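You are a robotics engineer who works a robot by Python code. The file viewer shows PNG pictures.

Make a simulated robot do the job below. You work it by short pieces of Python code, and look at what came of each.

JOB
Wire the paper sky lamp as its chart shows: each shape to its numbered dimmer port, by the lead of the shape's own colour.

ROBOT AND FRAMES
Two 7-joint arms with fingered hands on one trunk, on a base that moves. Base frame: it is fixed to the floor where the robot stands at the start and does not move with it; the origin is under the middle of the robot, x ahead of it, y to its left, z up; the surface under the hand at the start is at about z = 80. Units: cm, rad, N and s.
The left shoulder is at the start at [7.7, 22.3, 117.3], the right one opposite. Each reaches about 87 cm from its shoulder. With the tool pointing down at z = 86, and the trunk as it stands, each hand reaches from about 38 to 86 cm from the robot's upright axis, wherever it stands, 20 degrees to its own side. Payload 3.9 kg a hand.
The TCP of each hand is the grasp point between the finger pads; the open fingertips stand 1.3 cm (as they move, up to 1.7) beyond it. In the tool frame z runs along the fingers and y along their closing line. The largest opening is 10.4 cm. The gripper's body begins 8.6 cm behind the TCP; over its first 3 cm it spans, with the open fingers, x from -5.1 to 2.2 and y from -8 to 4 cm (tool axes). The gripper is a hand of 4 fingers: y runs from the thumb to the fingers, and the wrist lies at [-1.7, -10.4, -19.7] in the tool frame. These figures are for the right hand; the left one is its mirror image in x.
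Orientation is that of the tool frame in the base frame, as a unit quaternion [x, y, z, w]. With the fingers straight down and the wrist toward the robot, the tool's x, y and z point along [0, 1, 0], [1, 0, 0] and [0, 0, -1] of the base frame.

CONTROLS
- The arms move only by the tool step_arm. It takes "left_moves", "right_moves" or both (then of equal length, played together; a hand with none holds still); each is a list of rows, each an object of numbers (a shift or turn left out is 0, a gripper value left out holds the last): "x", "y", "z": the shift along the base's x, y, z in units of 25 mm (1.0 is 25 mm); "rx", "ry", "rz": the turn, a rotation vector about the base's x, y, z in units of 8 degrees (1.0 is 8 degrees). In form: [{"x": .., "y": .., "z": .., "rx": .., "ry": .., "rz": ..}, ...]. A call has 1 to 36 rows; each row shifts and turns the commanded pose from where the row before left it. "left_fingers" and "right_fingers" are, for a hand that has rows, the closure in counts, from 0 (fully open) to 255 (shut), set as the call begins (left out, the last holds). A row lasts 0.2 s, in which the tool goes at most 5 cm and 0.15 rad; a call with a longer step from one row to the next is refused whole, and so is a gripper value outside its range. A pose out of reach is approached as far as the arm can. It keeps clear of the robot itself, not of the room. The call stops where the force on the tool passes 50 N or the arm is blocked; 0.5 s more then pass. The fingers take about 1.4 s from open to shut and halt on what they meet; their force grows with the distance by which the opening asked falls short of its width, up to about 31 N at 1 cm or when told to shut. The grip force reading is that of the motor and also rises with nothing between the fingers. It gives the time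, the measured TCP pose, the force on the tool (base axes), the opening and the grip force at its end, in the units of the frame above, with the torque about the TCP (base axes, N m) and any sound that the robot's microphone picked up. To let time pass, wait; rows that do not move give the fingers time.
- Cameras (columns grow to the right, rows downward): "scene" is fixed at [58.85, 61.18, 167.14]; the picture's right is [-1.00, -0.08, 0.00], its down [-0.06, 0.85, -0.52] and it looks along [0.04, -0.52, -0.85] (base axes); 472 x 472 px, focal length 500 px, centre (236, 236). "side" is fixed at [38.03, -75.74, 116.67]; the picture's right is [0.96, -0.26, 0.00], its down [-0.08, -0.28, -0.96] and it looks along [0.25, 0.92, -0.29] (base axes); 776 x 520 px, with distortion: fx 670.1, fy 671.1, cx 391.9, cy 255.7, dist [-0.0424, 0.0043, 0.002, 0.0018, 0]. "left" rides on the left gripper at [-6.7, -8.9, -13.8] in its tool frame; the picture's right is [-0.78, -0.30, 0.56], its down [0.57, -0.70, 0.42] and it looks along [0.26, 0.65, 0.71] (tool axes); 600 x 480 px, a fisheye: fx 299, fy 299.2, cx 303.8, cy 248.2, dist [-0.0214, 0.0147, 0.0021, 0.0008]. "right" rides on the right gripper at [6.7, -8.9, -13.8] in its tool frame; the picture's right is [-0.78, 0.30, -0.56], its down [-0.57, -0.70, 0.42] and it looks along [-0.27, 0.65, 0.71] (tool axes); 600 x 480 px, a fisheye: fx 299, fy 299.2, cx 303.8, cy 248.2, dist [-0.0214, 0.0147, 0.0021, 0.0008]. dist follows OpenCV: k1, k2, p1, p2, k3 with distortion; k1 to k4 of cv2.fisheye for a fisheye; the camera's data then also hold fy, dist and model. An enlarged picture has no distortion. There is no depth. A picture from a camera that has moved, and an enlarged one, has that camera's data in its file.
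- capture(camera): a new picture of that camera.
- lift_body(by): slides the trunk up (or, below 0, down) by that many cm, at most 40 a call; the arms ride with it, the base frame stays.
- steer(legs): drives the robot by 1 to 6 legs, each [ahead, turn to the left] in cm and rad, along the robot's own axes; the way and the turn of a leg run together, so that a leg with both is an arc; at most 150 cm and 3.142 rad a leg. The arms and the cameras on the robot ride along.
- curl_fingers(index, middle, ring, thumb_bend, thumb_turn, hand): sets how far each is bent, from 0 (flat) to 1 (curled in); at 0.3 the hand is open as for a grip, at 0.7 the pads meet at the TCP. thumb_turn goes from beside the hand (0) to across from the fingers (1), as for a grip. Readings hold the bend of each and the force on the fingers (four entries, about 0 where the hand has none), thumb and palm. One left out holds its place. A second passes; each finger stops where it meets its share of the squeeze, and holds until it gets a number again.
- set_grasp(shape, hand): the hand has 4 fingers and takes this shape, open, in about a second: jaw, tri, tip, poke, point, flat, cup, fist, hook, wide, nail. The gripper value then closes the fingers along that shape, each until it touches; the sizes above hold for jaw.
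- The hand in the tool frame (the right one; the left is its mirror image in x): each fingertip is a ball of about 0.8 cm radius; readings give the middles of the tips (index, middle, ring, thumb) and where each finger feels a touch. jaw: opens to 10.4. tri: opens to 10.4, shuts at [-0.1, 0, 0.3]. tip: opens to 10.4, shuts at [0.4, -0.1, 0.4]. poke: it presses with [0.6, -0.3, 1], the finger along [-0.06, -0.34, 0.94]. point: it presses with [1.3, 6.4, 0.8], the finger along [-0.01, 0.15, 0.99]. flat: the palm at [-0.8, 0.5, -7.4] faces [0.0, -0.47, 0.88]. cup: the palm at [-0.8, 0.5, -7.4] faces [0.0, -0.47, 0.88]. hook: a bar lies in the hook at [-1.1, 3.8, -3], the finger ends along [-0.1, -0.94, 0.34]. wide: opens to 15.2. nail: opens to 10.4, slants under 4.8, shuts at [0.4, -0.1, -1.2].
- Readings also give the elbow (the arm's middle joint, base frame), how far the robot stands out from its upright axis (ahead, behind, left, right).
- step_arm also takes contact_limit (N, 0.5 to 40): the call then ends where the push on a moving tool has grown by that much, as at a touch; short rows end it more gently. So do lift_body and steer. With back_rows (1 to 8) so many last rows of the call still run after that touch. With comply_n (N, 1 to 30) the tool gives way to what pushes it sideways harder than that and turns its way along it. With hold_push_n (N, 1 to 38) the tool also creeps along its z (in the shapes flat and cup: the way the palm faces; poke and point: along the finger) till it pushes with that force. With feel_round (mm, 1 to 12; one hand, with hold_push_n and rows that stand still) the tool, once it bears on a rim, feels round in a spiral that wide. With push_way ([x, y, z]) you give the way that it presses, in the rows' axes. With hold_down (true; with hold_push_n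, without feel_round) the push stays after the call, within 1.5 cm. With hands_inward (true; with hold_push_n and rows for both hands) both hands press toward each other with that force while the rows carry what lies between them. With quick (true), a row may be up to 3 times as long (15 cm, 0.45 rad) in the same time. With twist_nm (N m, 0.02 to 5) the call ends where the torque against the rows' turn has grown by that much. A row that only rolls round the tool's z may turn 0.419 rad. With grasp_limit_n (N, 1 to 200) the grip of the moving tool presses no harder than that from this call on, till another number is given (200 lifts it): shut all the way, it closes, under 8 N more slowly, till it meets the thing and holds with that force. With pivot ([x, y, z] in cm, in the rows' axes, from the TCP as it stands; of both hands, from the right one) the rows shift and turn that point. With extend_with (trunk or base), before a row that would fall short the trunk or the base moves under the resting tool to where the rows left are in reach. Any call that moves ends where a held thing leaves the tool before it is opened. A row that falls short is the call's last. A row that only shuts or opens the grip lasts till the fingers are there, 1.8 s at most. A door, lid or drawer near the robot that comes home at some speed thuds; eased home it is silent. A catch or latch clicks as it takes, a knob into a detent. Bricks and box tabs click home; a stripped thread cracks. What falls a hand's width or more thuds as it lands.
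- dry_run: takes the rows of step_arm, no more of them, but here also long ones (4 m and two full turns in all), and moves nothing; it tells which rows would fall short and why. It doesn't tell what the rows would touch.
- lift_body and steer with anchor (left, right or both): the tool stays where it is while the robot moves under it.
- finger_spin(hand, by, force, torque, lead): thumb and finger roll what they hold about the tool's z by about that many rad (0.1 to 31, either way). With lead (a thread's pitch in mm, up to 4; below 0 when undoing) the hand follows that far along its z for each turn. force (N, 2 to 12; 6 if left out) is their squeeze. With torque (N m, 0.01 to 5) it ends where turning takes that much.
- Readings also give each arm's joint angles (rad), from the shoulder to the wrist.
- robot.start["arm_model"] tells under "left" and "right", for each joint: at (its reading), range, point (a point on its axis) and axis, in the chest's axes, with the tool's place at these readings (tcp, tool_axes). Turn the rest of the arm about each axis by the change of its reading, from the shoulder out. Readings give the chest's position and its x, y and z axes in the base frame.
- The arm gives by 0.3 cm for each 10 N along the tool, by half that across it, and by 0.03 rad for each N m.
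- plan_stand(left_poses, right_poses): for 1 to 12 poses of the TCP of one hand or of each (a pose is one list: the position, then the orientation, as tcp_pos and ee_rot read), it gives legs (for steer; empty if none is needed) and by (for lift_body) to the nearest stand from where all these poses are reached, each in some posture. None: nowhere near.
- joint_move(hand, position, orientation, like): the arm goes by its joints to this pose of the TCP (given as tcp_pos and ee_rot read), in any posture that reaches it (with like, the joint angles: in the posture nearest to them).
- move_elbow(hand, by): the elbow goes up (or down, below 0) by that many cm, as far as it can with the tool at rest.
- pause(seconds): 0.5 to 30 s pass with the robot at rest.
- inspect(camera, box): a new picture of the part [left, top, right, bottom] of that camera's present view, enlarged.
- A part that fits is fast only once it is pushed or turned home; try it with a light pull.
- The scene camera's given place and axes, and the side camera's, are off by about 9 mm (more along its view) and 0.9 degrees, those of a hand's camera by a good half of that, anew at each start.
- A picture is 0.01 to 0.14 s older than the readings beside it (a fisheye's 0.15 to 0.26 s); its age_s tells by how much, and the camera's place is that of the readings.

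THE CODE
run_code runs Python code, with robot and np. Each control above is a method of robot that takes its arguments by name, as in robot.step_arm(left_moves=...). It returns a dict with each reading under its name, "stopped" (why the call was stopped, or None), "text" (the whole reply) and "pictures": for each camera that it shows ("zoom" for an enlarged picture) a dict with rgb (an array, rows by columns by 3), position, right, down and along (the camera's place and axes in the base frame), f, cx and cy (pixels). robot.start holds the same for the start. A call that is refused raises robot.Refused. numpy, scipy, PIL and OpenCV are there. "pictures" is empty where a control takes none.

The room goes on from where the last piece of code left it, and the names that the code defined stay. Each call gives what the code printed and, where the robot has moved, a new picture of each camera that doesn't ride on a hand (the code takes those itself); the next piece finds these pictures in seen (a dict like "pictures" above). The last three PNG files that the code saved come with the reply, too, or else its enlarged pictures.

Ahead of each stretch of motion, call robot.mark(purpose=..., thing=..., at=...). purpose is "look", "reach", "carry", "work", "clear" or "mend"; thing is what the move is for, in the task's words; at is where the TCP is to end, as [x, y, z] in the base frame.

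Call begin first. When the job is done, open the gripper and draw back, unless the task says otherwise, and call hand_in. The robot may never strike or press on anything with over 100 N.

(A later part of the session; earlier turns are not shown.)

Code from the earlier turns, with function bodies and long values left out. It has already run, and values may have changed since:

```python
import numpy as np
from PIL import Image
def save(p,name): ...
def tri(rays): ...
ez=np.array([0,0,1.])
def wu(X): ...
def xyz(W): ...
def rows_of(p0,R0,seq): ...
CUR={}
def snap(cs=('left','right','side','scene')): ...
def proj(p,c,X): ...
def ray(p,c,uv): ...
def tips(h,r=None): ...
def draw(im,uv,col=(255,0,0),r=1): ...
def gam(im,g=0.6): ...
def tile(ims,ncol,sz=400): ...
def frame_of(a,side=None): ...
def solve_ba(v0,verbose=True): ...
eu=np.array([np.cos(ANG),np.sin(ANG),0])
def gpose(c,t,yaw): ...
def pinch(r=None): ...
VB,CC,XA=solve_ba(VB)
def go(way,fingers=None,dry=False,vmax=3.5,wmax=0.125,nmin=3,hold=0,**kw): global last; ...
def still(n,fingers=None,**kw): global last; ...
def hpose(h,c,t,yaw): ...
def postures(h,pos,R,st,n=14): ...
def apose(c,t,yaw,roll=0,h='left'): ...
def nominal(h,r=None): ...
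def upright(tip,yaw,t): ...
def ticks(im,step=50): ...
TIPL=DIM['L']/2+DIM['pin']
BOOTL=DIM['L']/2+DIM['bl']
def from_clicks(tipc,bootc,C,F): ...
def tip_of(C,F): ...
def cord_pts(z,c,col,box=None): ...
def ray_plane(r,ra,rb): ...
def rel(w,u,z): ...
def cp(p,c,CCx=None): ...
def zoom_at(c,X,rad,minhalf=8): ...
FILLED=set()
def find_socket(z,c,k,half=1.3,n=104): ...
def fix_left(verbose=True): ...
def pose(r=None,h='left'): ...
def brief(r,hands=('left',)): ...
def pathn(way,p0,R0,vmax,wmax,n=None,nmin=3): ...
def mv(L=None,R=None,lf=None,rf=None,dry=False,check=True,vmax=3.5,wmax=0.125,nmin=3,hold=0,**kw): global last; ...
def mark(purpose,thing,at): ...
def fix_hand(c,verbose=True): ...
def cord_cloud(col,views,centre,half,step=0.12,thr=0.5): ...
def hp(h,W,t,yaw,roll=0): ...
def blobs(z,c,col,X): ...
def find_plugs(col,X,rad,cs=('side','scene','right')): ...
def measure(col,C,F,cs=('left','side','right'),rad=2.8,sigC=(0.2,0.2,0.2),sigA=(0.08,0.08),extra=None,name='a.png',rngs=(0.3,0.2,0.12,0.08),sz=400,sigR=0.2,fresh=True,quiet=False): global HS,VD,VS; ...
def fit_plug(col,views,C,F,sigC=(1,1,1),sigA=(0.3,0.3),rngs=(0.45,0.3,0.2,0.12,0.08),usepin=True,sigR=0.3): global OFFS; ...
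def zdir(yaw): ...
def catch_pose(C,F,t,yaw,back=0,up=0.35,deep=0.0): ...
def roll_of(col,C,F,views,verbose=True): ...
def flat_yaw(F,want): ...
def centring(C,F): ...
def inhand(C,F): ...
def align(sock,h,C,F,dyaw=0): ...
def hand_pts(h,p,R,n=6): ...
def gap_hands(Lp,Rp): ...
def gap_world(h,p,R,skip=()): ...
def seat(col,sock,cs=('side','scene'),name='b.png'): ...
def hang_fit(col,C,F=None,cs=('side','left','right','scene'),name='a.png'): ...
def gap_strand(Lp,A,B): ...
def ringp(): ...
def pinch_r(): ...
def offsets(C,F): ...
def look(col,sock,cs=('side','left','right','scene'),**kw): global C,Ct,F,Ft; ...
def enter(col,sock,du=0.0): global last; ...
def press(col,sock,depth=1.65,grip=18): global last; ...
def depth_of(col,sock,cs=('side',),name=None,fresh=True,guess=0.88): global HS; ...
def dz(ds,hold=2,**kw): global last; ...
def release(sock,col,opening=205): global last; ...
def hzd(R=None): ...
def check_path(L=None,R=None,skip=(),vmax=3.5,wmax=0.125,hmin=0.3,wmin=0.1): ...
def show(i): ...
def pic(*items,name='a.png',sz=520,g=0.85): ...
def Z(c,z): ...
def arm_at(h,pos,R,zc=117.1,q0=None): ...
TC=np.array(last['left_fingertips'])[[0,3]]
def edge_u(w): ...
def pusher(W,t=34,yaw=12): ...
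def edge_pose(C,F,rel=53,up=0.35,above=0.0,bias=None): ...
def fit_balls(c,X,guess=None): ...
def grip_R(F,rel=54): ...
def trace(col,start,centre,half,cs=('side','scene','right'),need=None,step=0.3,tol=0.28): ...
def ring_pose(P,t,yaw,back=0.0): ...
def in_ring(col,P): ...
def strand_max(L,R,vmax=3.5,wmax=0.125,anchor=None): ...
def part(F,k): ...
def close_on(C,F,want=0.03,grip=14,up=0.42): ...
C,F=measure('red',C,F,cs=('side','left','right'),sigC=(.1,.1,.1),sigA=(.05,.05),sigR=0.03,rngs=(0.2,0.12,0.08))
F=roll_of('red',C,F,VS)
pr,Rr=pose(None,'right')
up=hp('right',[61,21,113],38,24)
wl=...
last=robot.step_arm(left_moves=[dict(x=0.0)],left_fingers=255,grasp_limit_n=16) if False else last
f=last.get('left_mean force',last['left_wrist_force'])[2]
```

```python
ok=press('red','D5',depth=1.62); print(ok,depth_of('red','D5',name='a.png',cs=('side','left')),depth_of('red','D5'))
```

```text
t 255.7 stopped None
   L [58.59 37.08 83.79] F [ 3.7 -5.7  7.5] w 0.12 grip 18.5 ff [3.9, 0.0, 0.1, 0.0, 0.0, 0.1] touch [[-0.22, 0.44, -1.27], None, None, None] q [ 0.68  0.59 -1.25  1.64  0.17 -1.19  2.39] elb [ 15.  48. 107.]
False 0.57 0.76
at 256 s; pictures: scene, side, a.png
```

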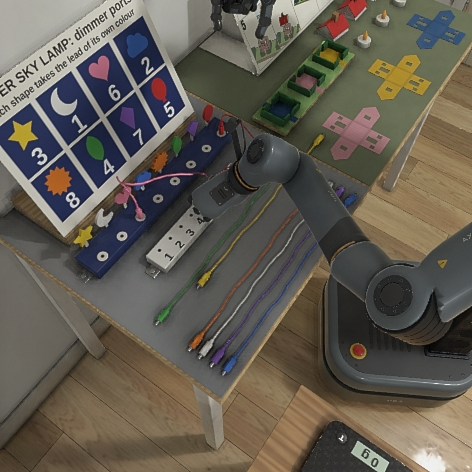

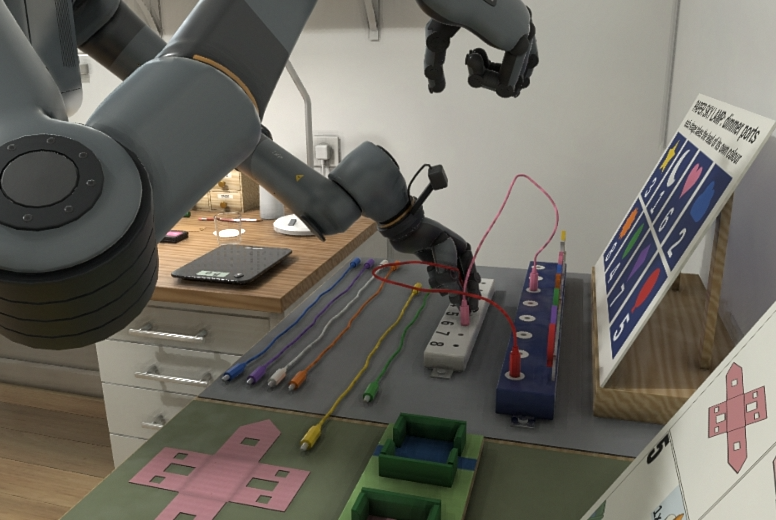

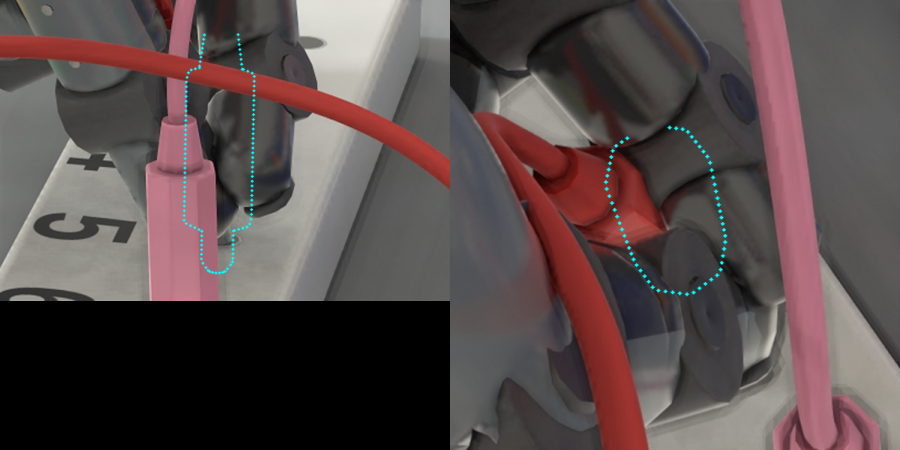

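```python
snap(); fix_hand('left'); fix_hand('right')
X=XA['D5']+[0,0,1.3]
ims=[]
for c in ('side','left','right','scene'):
    z=zoom_at(c,X,3.0); im=gam(z['rgb'],0.6); draw(im,proj(z,c,XA['D5']),(0,255,0),3); ims.append(im)
Image.fromarray(tile(ims,2,600)).save('a.png'); print(last['left_fingertips'],wu(tips('left')))
```

```text
left fix 7 [ 0.101 -0.025  0.061] [-0.18  0.07  0.07] cost 0.7
right fix 8 [ 0.058 -0.082 -0.114] [ 0.02 -0.17 -0.06] cost 0.8
[[-0.75, -0.31, -0.07], [1.09, -0.16, -5.71], [2.98, -0.41, -6.48], [0.41, -0.65, 0.11]] [[59.122 36.708 84.274]
 [55.098 38.705 88.152]
 [53.068 38.943 87.93 ]
 [58.115 36.491 83.617]]
at 256 s; pictures: a.png
```

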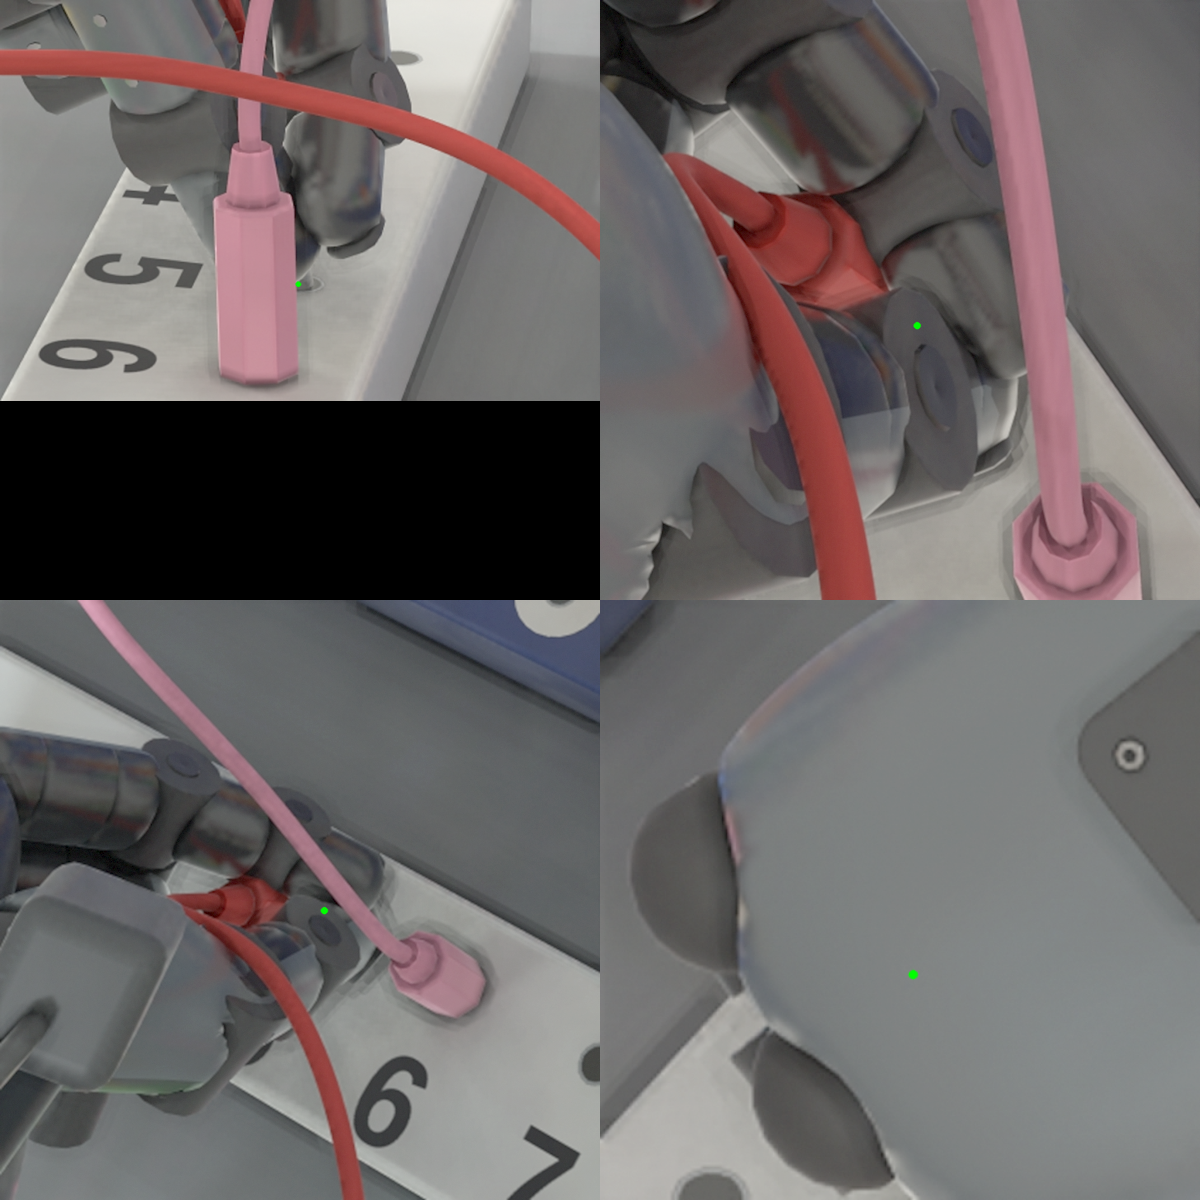

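```python
zl=zoom_at('left',X,3.0); zr=zoom_at('right',X,3.0); print(zl['rgb'].shape,zr['rgb'].shape)
sl=zl['rgb'].shape[1]/600; sr=zr['rgb'].shape[1]/600
Pb,e=tri([ray(zl,'left',(168*sl,213*sl)),ray(zr,'right',(222*sr,303*sr))]); print(wu(Pb),e,wu(Pb-XA['D5']),np.linalg.norm(Pb-XA['D5']))
a=(XA['D5']-Pb); a/=np.linalg.norm(a)
C1,F1=measure('red',Pb+a*BOOTL,frame_of(a,F[:,1]),cs=('left','right'),fresh=False,sigC=(.15,.1,.1),sigA=(.05,.05),sigR=0.1,rngs=(0.2,0.12,0.08),sz=600)
print(wu(tip_of(C1,F1)-XA['D5']),wu(hzd())); centring(C1,F1)
```

```text
(600, 600, 3) (600, 600, 3)
[57.807 39.154 82.907] [0.045648931400158285, 0.04564893140014648] [-0.817  1.761  0.707] 2.0662540408155263
plug [58.383 37.86  82.312] axis [ 0.389 -0.859 -0.334] [('left', 37, 0.025, 0.02), ('right', 19, 0.024, 0.03)]
[ 0.623 -1.439 -0.631] [ 0.867 -0.499  0.   ]
   plug from pinch: outward 1.35, toward index 0.81, down -1.02; skew -31.4 tilt 46.3 | bias [ 0.13 -0.28 -0.18]
at 256 s; pictures: a.png
```

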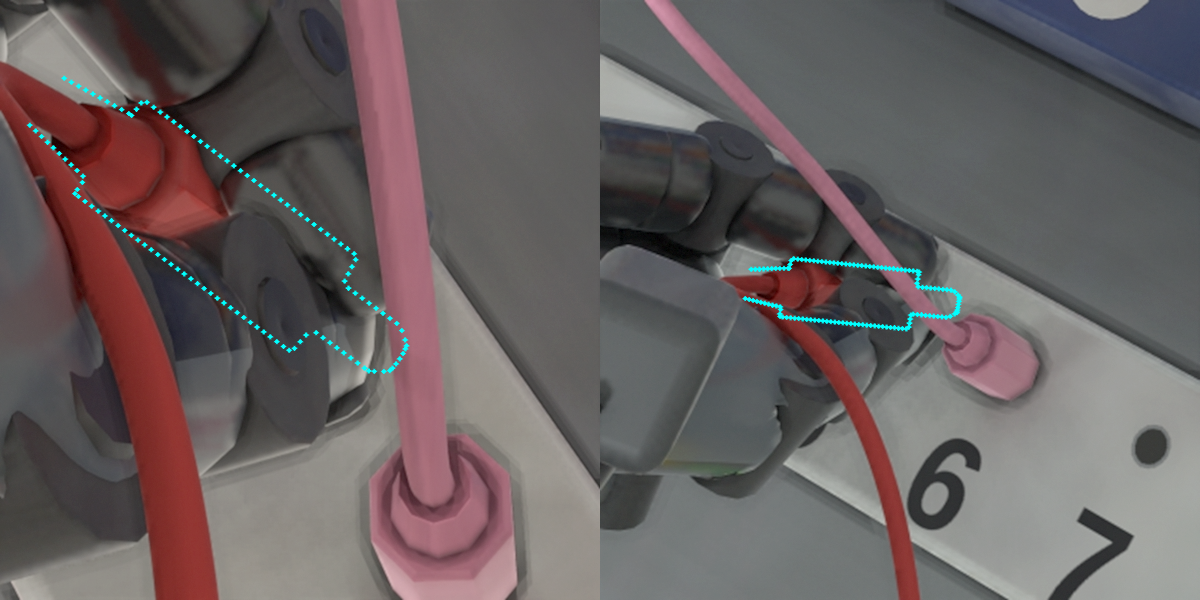

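```python
o,d=ray(zl,'left',(168,213)); ts=np.linspace(10,20,1001); PP=o+ts[:,None]*d; r=np.linalg.norm(PP-XA['D5'],axis=1)
i=np.where((r[:-1]>3.95)&(r[1:]<=3.95))[0][0]; Pb=PP[i]; print(wu(Pb-XA['D5']))
a=(XA['D5']-Pb); a/=np.linalg.norm(a); print('lean',np.degrees(np.arccos(-a[2])))
C1,F1=measure('red',Pb+a*BOOTL,frame_of(a,F[:,1]),cs=('left','right','side'),fresh=False,sigC=(.05,.05,.05),sigA=(.02,.02),sigR=0.1,rngs=(0.12,0.08),sz=500)
print(wu(tip_of(C1,F1)-XA['D5']),wu(hzd())); centring(C1,F1)
```

```text
[-1.005  0.359  3.806]
lean 15.659943702050835
plug [58.128 37.518 83.963] axis [ 0.247 -0.101 -0.964] [('left', 18, 0.023, 0.01), ('right', 15, 0.011, 0.02), ('side', 23, 0.026, 0.02)]
[ 0.052 -0.099 -0.377] [ 0.867 -0.499  0.   ]
   plug from pinch: outward -1.19, toward index 0.25, down -0.82; skew 6.6 tilt 72.6 | bias [ 0.13 -0.28 -0.18]
at 256 s; pictures: a.png
```

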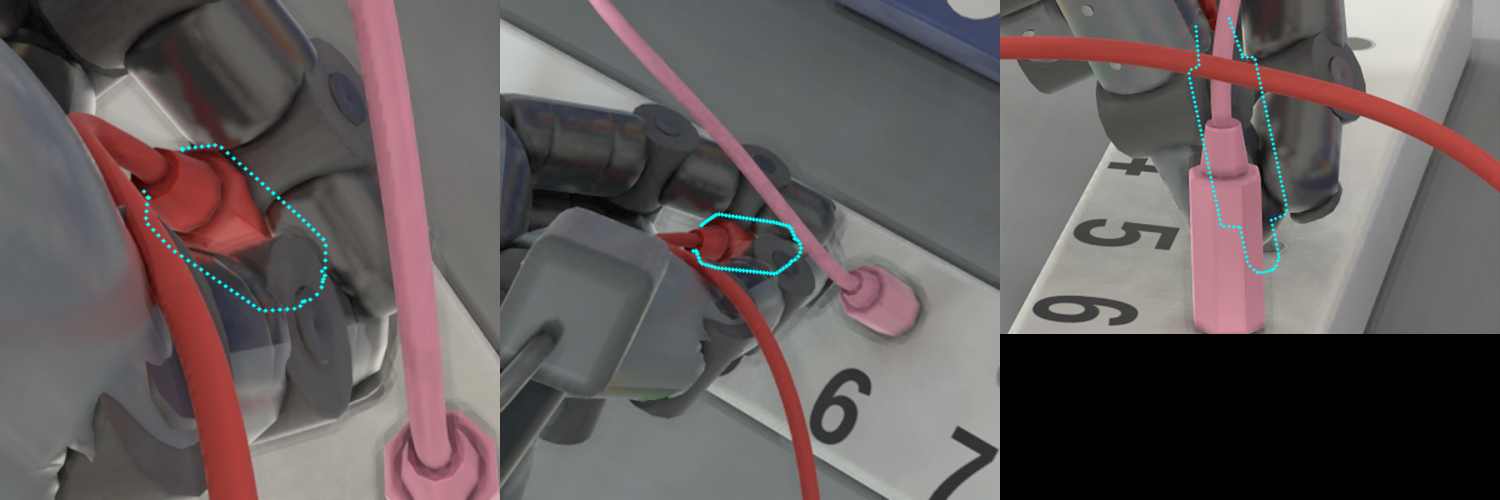

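```python
p,R=pose(); dirn=xyz([0.93,-0.37,0])
mark('mend','red plug in dimmer port 5',p+0.9*dirn)
last=robot.step_arm(left_moves=rows_of(p,R,[(p+s*dirn+[0,0,0.08*s],R) for s in (0.2,0.45,0.7,0.9)])+[dict(x=0.0)]*2); brief(last)
snap(); fix_hand('left',False); fix_hand('right',False)
ims=[]
for c in ('side','left','right'):
    z=zoom_at(c,X,3.0); im=gam(z['rgb'],0.6); draw(im,proj(z,c,np.array([XA['D5']+[0,0,h] for h in (0,3.0,3.8)])),(0,255,0),3); ims.append(im)
Image.fromarray(tile(ims,3,560)).save('a.png'); print(last['left_fingertips'])
```

```text
t 257.0 stopped None
   L [59.13 36.85 83.44] F [-1.  -4.1  4.8] w 0.11 grip 18.2 ff [1.3, 0.1, 0.1, 0.0, 0.1, 0.0] touch [[-0.1, 0.5, -1.51], None, None, None] q [ 0.69  0.56 -1.25  1.61  0.18 -1.19  2.39] elb [ 15.  47. 108.]
[[-0.62, -0.31, -0.06], [1.09, -0.16, -5.71], [2.98, -0.41, -6.48], [0.44, -0.45, 0.12]]
at 257 s; pictures: scene, side, a.png
```

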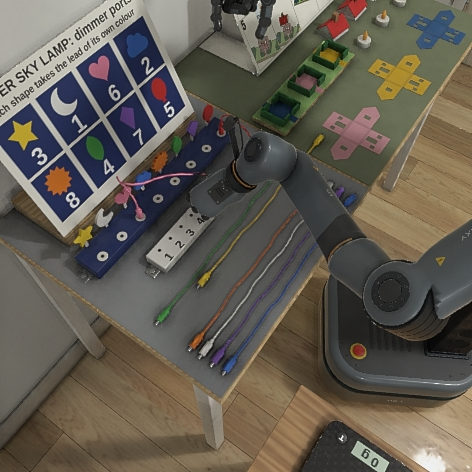

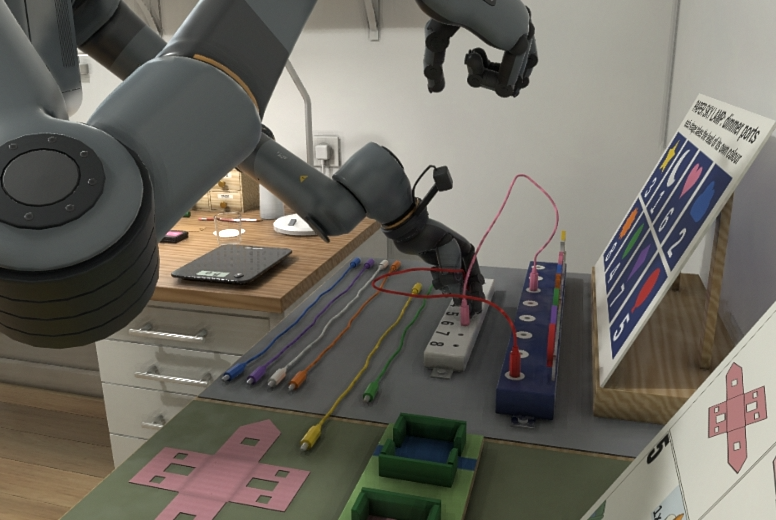

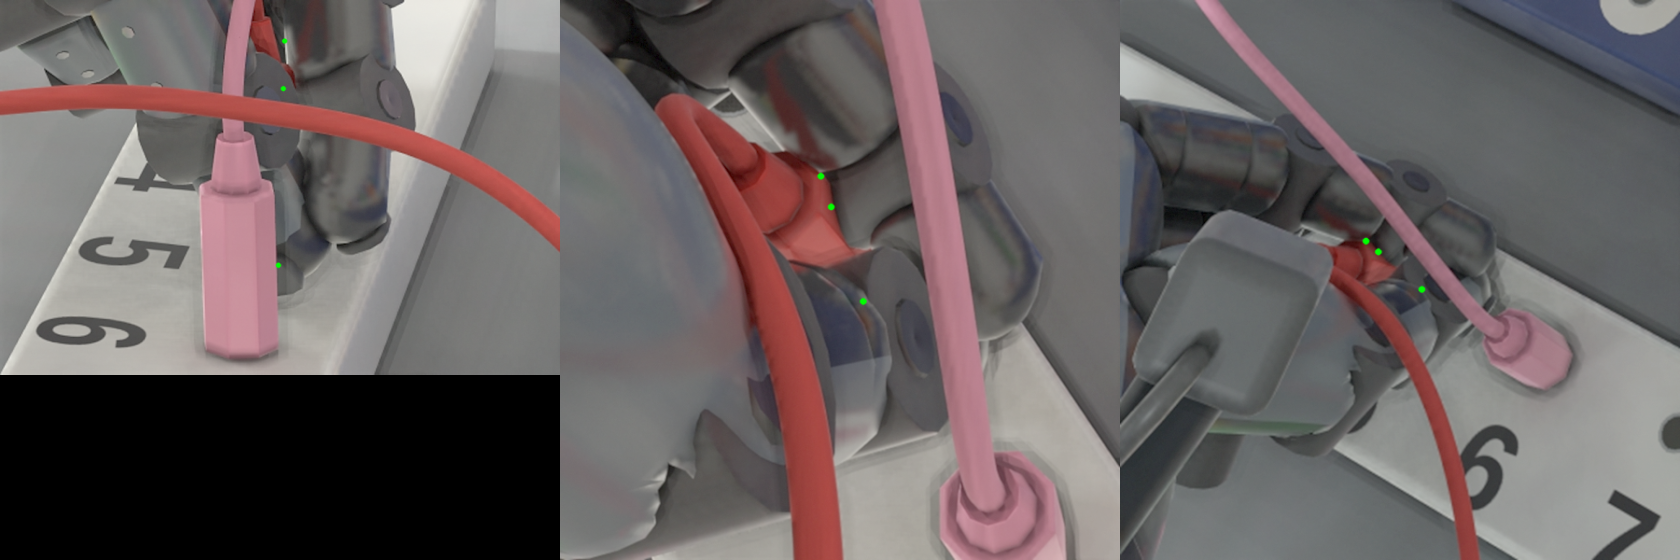

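```python
p,R=pose(); sh=xyz([-1.13,0.67,1.48])
seq=[(p+xyz([0,0.1,0.05]),R),(p+xyz([-0.15,0.3,0.3]),R),(p+xyz([-0.6,0.5,0.8]),R),(p+xyz([-1.0,0.63,1.3]),R),(p+sh,R)]
mark('mend','red plug in dimmer port 5',p+sh-[0,0,0.4])
last=robot.step_arm(left_moves=rows_of(p,R,seq)+[dict(x=0.0)]*2,left_fingers=210); brief(last)
C,F=measure('red',XA['D5']+[0,0,TIPL-0.4],frame_of(-ez,F[:,1]),cs=('side','left','right'),sigC=(.2,.2,.2),sigA=(.15,.15),sigR=0.05,sz=500,extra=XA['D5']); print(wu(tip_of(C,F)-XA['D5'])); centring(C,F)
```

```text
t 258.5 stopped None
   L [57.99 37.79 84.83] F [ 0.3  0.1 -0.6] w 1.71 grip 0.1 ff [0.0, 0.0, 0.1, 0.0, 0.0, 0.0] touch None q [ 0.69  0.62 -1.24  1.69  0.19 -1.21  2.39] elb [ 14.  49. 108.]
plug [58.511 37.68  84.061] axis [ 0.043 -0.075 -0.996] [('side', 63, 0.004, 0.01), ('left', 51, 0.009, 0.01), ('right', 41, 0.009, 0.01)]
[-0.017  0.119 -0.351]
   plug from pinch: outward -0.25, toward index 0.16, down 0.53; skew 2.0 tilt 63.0 | bias [ 0.19 -0.08 -0.09]
at 259 s; pictures: scene, side, a.png
```

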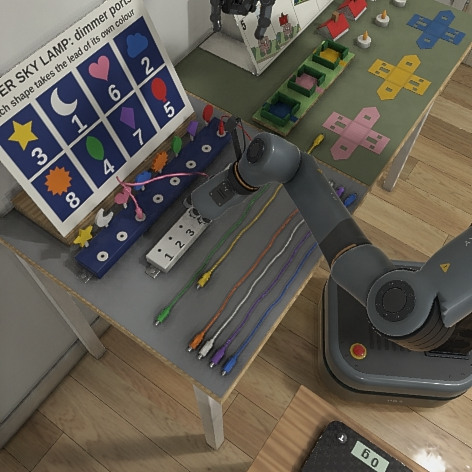

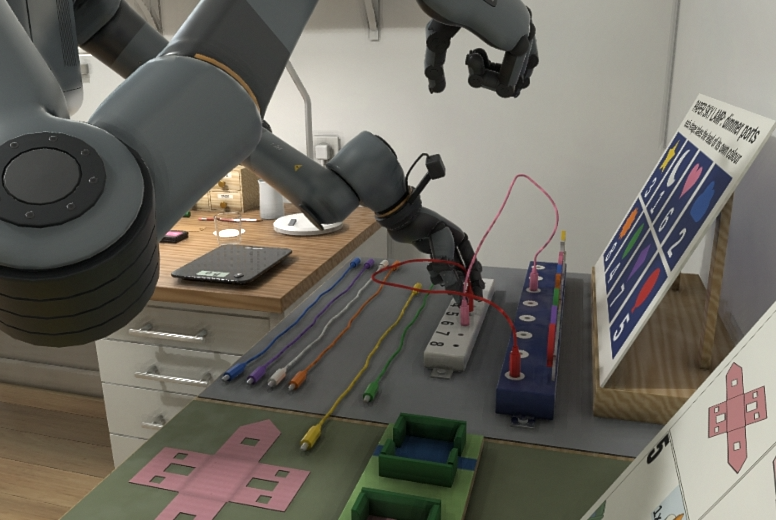

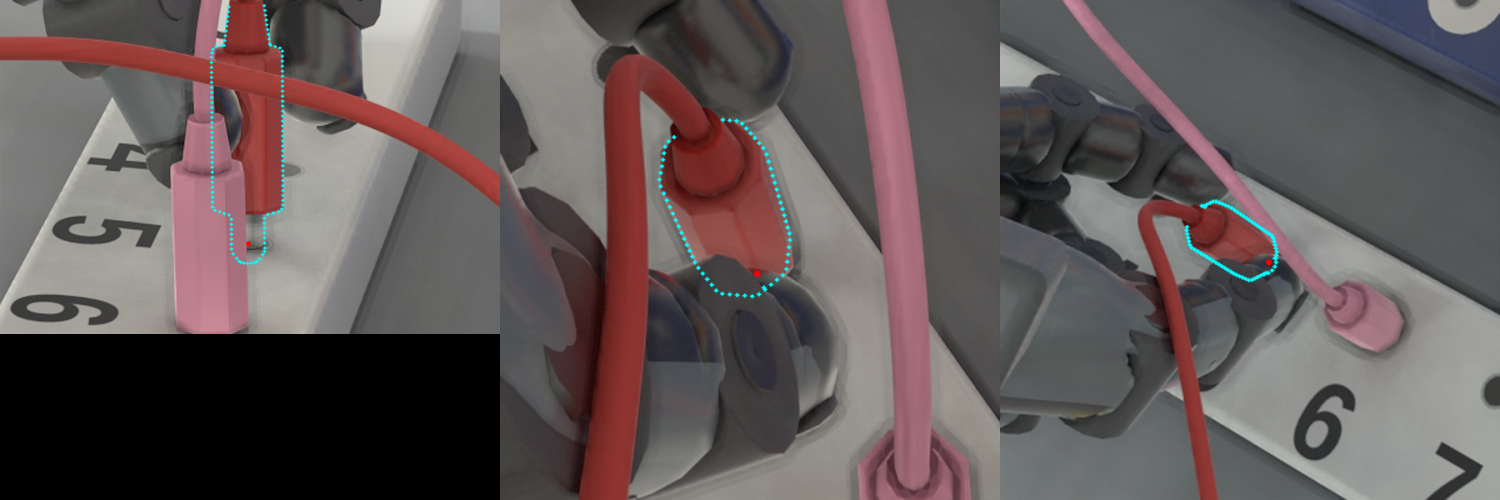

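```python
def close_on(C,F,want=0.03,grip=14,up=0.42):
    do,dy,da,ow,y,a=offsets(C,F); p,R=pose(); d=(do-want)*ow+dy*y+(da-up)*a
    if abs(do-want)>0.1 or np.linalg.norm(d)>0.25:
        mv(L=[(p+d,R)],nmin=2,check=False); still(2,fingers=255,grasp_limit_n=grip)
    else: mv(L=[(p+d,R)],lf=255,grasp_limit_n=grip,nmin=2,hold=2,check=False)
    return C
F=roll_of('red',C,F,VS); print(flat_yaw(F,60))
close_on(C,F,want=0.05)
C,F=measure('red',C,F,cs=('side','left','right'),sigC=(.1,.1,.1),sigA=(.06,.06),sigR=0.03,sz=500,extra=XA['D5']); print(wu(tip_of(C,F)-XA['D5'])); centring(C,F); Ct,Ft=inhand(C,F)
```

```text
roll [('side', 40.6, 0.34, 0.057), ('left', 33.8, 0.84, 0.018), ('right', 33.7, 0.76, 0.033)] -> turn -6.3
56.216067135008835
t 259.6 stopped None
   L [57.91 38.07 84.61] F [-0.4  0.1 -0.1] w 1.71 grip 0.1 ff [0.0, 0.1, 0.1, 0.0, 0.0, 0.0] touch None q [ 0.68  0.63 -1.24  1.7   0.19 -1.21  2.39] elb [ 14.  49. 108.]
t 261.3 stopped None
   L [57.88 37.84 84.71] F [-0.2 -0.8  0.3] w 0.66 grip 13.9 ff [11.6, 0.1, 0.1, 0.1, 13.5, 0.0] touch [[-0.47, 0.55, 0.28], None, None, [0.05, -0.43, 0.26]] q [ 0.68  0.63 -1.24  1.7   0.19 -1.21  2.39] elb [ 14.  49. 108.]
   touch [[-0.47, 0.55, 0.28], None, None, [0.05, -0.43, 0.26]]
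plug [58.423 37.695 84.111] axis [ 0.073 -0.115 -0.991] [('side', 59, 0.005, 0.01), ('left', 41, 0.011, 0.02), ('right', 45, 0.013, 0.02)]
[-0.038  0.047 -0.289]
   plug from pinch: outward -0.15, toward index 0.13, down 0.40; skew 1.0 tilt 65.6 | bias [ 0.12 -0.05 -0.04]
at 261 s; pictures: scene, side, a.png
```

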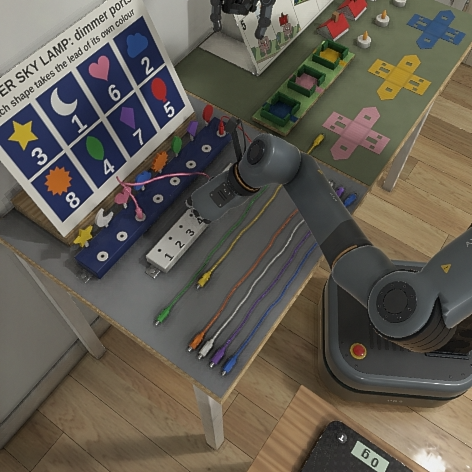

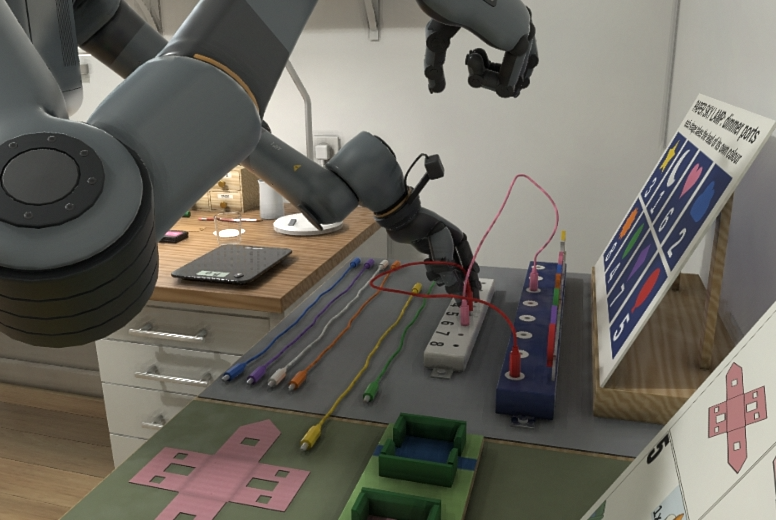

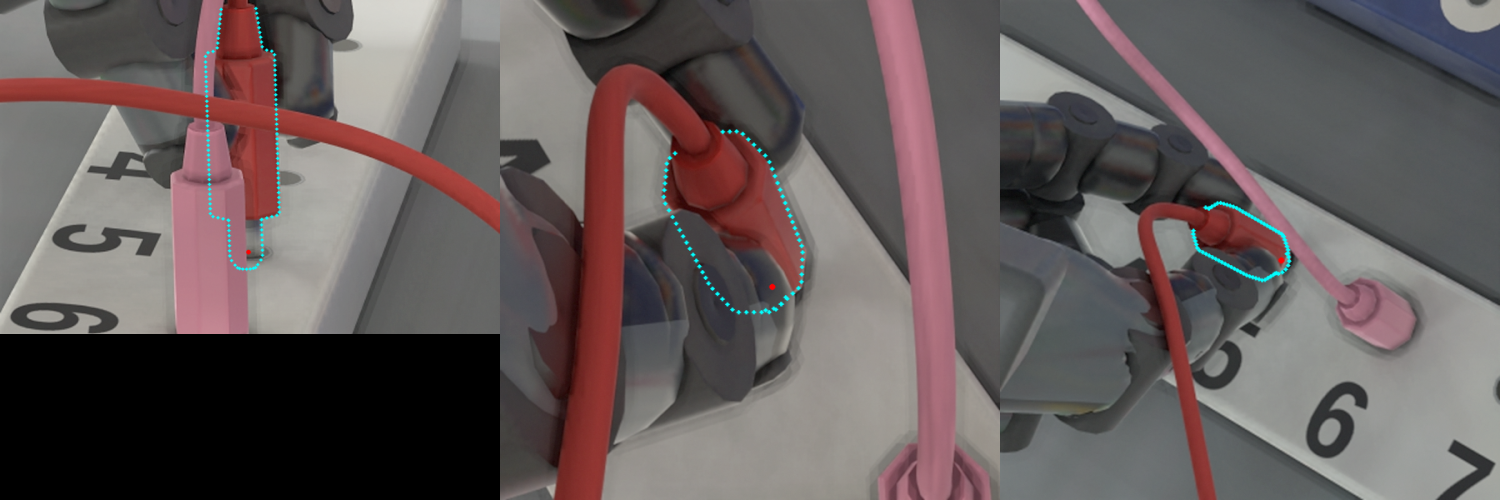

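```python
a=align('D5',-0.33,C,F); print(gap_world('left',*align('D5',-0.92,C,F)))
mark('work','red plug into dimmer port 5',align('D5',-0.92,C,F)[0])
mv(L=[a],nmin=3,hold=2,check=False)
look('red','D5',cs=('side','left','right'),sigA=(.04,.04))
do=offsets(C,F)[0]
if -0.3<do<0.15 and F[2,0]<-0.996:
    ok=press('red','D5',depth=1.65); print(ok,depth_of('red','D5',name='b.png',cs=('side','left')))
```

```text
[(0.69, 'D6', 'thumb3'), (0.91, 'dimmer', 'thumb3'), (0.94, 'D6', 'thumb3')]
t 262.6 stopped None
   L [58.01 37.66 84.72] F [-1.5 -2.2  2.6] w 0.66 grip 14.1 ff [11.9, 0.0, 0.1, 0.0, 14.3, 0.1] touch [[-0.57, 0.5, 0.3], None, None, [0.04, -0.36, 0.29]] q [ 0.74  0.57 -1.28  1.65  0.19 -1.34  2.34] elb [ 16.  48. 108.]
plug [58.562 37.493 84.136] axis [ 0.004 -0.022 -1.   ] [('side', 62, 0.006, 0.01), ('left', 37, 0.008, 0.03), ('right', 22, 0.023, 0.03)]
   plug from pinch: outward -0.21, toward index 0.12, down 0.39; skew 0.1 tilt 66.4 | bias [ 0.21 -0.16  0.  ]
   tip - socket [-0.05  0.05 -0.28] off square to the pads -4.3
t 264.2 stopped None
   L [58.15 37.53 84.01] F [-0.1 -1.7 11.4] w 0.65 grip 18.2 ff [18.0, 0.0, 0.1, 0.0, 19.3, 0.0] touch [[-0.46, 0.59, 0.32], None, None, [0.24, -0.44, 0.21]] q [ 0.73  0.55 -1.28  1.62  0.17 -1.32  2.35] elb [ 16.  47. 108.]
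   > heard: snap
True 0.97
at 264 s; pictures: scene, side, a.png, b.png
```

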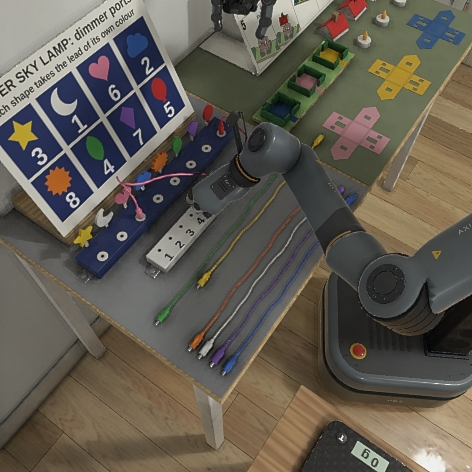

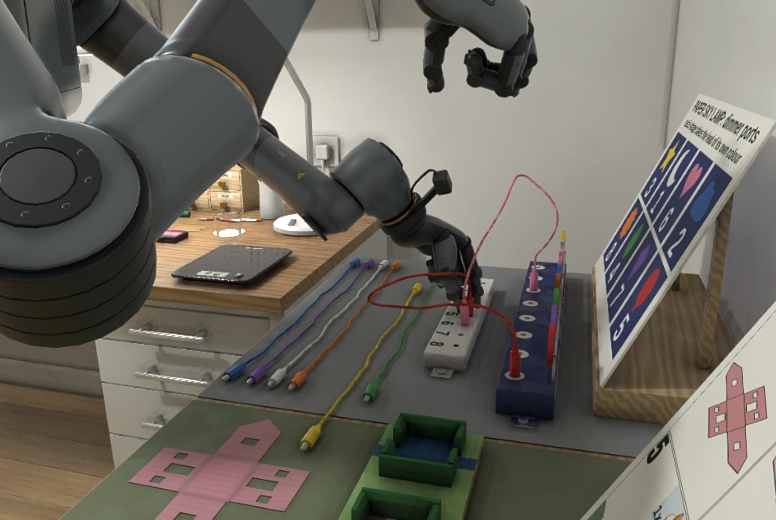

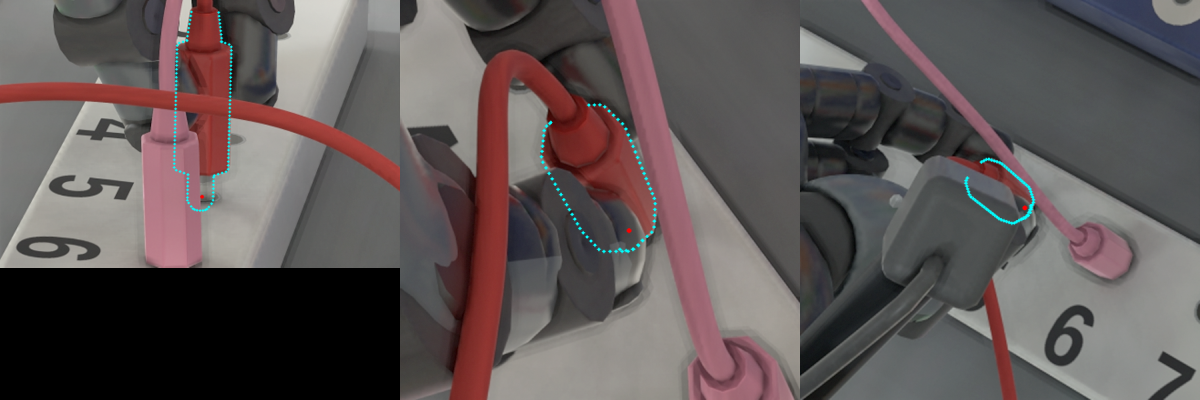

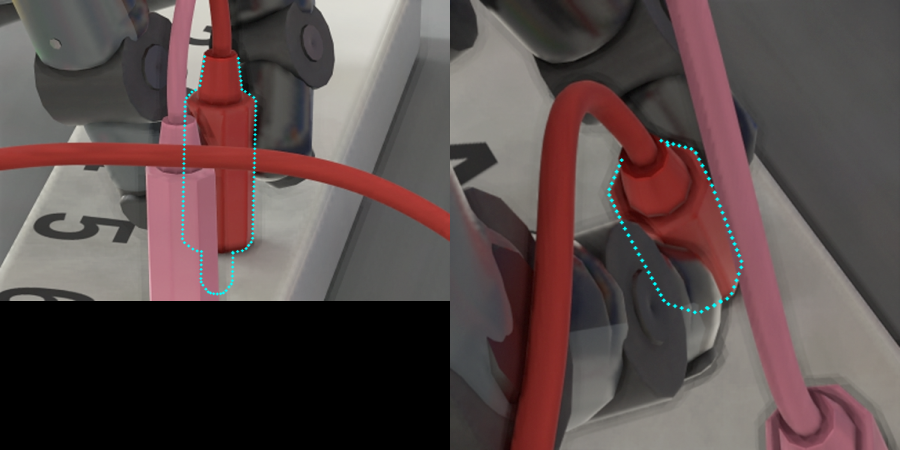

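```python
FILLED.add('D5')
release('D5','red',opening=208)
p,R=pose(); tg=(p-5.0*hzd()+1.0*eu+[0,0,0.6],R)
mark('clear','red plug in dimmer port 5',tg[0])
mv(L=[(p-2.2*hzd()+[0,0,0.1],R),tg],vmax=2.0,hold=3)
print([depth_of(c,s,cs=('side','left')) for c,s in (('red','D5'),('pink','D6'))],depth_of('red','L8'))
snap(); save(CUR['left'],'b.png')
pic(('side',xyz([58,28,90]),14),('scene',xyz([58,28,90]),16),name='a.png',sz=560)
```

```text
t 265.3 stopped None
   L [58.03 37.56 84.28] F [ 0.9  0.3 -0.9] w 2.13 grip 0.1 ff [0.0, 0.0, 0.0, 0.1, 0.0, 0.0] touch None q [ 0.74  0.56 -1.3   1.64  0.18 -1.33  2.35] elb [ 17.  48. 109.]
t 267.1 stopped None
   L [53.81 41.1  84.72] F [-0.2  0.   0.1] w 1.93 grip 0.1 ff [0.1, 0.0, 0.0, 0.1, 0.1, 0.1] touch None q [ 0.66  0.74 -1.27  1.8   0.17 -1.31  2.35] elb [ 12.  50. 110.]
[0.97, 0.92] 0.93
at 267 s; pictures: scene, side, b.png, a.png
```

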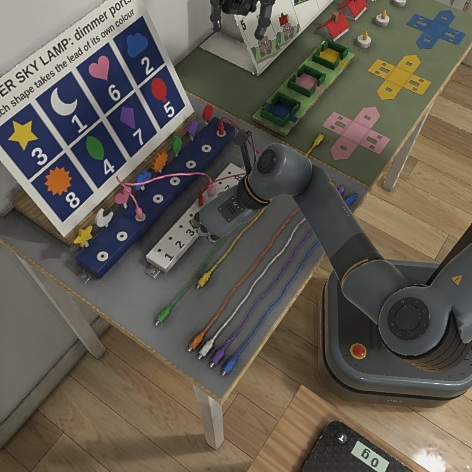

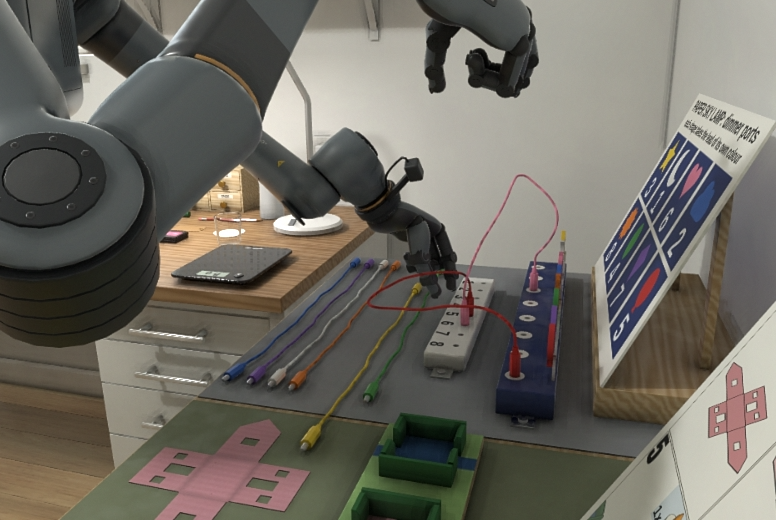

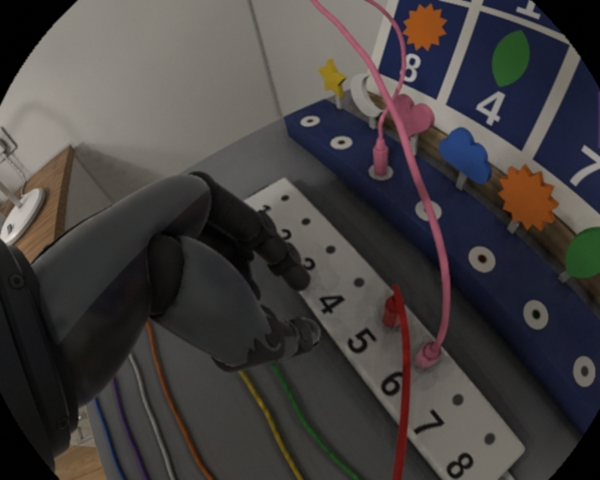

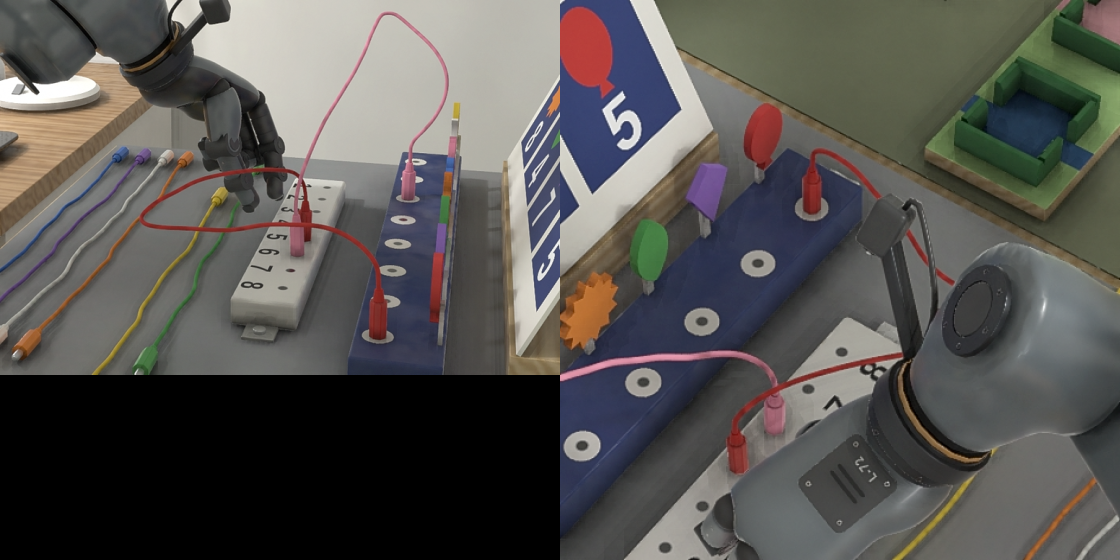

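```python
fix_hand('right',False); fix_hand('left',False)
LOOPS={}
LOOPS['red']=trace('red',XA['D5']+[0,0,3.6],[58,27,89],(11,12,5),cs=('side','right','left','scene'),need=3); print(LOOPS['red'][::3].round(1))
LOOPS['pink']=trace('pink',XA['D6']+[0,0,3.6],[64,42,94],(8,10,10),cs=('side','left','scene')); print(LOOPS['pink'][::3].round(1))
Cg,Fg=measure('green',XA['greenA'],frame_of(eu),cs=('side','scene'),sigC=(.3,.3,.02),sigA=(0.02,0.1))
print([(wu(P).round(2),n) for P,n in find_plugs('green',XA['greenB'],4,cs=('side','scene','right'))])
```

```text
[[ 1.  58.4 37.2 85.5  0.8]
 [ 4.  58.3 34.5 87.9  1.9]
 [ 7.  54.8 33.  89.7  1.7]
 [10.  52.7 30.6 89.7  0.4]
 [13.  50.6 28.5 89.4  0.6]]
[[ 1.  58.4 34.1 85.5  0.8]
 [ 4.  58.1 36.8 88.2  1.7]
 [ 7.  59.6 37.4 91.8  0.4]
 [10.  60.5 39.8 93.5  0.3]
 [13.  61.4 42.2 95.1  0.3]
 [16.  62.  44.9 96.3  0.4]
 [19.  62.3 47.6 97.5  0.3]
 [22.  63.2 50.  99.3  0.4]
 [25.  66.5 49.9 97.8  0.3]
 [28.  68.6 48.8 95.7  0.3]
 [31.  69.2 47.6 93.   0.4]
 [34.  68.  48.5 90.3  1.3]
 [37.  69.8 47.3 87.9  1.7]
 [40.  66.5 47.6 84.3  1.3]]
plug [49.982 60.959 80.495] axis [-0.023  1.     0.009] [('side', 21, 0.014, 0.01), ('scene', 126, 0.003, 0.01)]
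[(array([50.99, 16.66, 80.64]), 2)]
at 267 s; pictures: a.png
```

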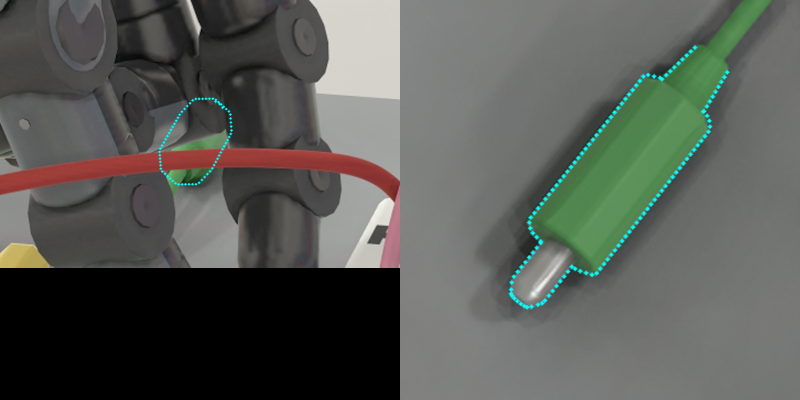

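```python
def slide_way(C,zz=80.97,over=0.65):
    W=wu(C); w=W[0]+0.02
    return [pusher([w,W[1]-4.3,83.0],33),pusher([w,W[1]-3.3,zz+0.35])+(2,),pusher([w,W[1]-2.6,zz])+(1.5,)],pusher([w,edge_u(w)-over,zz])
appr,endp=slide_way(Cg)
wl=[hp('left',[50.5,47,88],2,40)]+appr[:2]
wr=[hp('right',[54,30,108],42,18),hp('right',[48.5,38,97],44,14)]
assert check_path(L=wl,R=wr)
mark('reach','green lead, left plug',appr[-1][0])
mv(L=wl,R=wr,lf=255,rf=175,grasp_limit_n=3.5,hold=2); print(last['left_fingertips'])
def fork_pic(C,name='a.png'):
    snap(('left','side','scene')); ims=[]
    for c in ('side','scene','left'):
        z=zoom_at(c,C-2*eu+[0,0,0.4],3.2); ims.append(gam(z['rgb'],0.6))
    Image.fromarray(tile(ims,3,450)).save(name); p,R=pose(); print('   fork',(wu(p+R@TC.mean(0))+[0.2,0.1,-0.08]).round(2))
fork_pic(Cg)
```

```text
gaps: hands (3.0, 'wrist', 'thumb3', 29) {'left': (0.52, 'table', 'thumb3', 29), 'right': (12.62, 'D6', 'ring1', 29)} of 30
t 270.6 stopped None
   L [49.86 57.7  81.95] F [-0.  -0.4  0.2] w 0.0 grip 3.8 ff [0.0, 0.0, 0.0, 0.1, 0.0, 0.0] touch None q [ 0.9   0.88 -1.66  1.56 -0.01 -1.15  1.46] elb [ 13.  54. 116.]
   R [48.4  37.53 97.11] F [ 0.2  0.2 -0.3] w 2.89 grip 0.0 ff [0.1, 0.1, 0.0, 0.1, 0.0, 0.1] touch None q [ 0.4   0.39 -1.02  2.03 -0.12 -1.33  2.09] elb [ 41. -10. 102.]
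[[-0.59, 0.21, 0.47], [1.05, -0.41, -5.31], [3.06, -0.64, -6.07], [0.09, -0.79, 0.36]]
   fork [50.03 57.66 81.34]
at 271 s; pictures: scene, side, a.png
```

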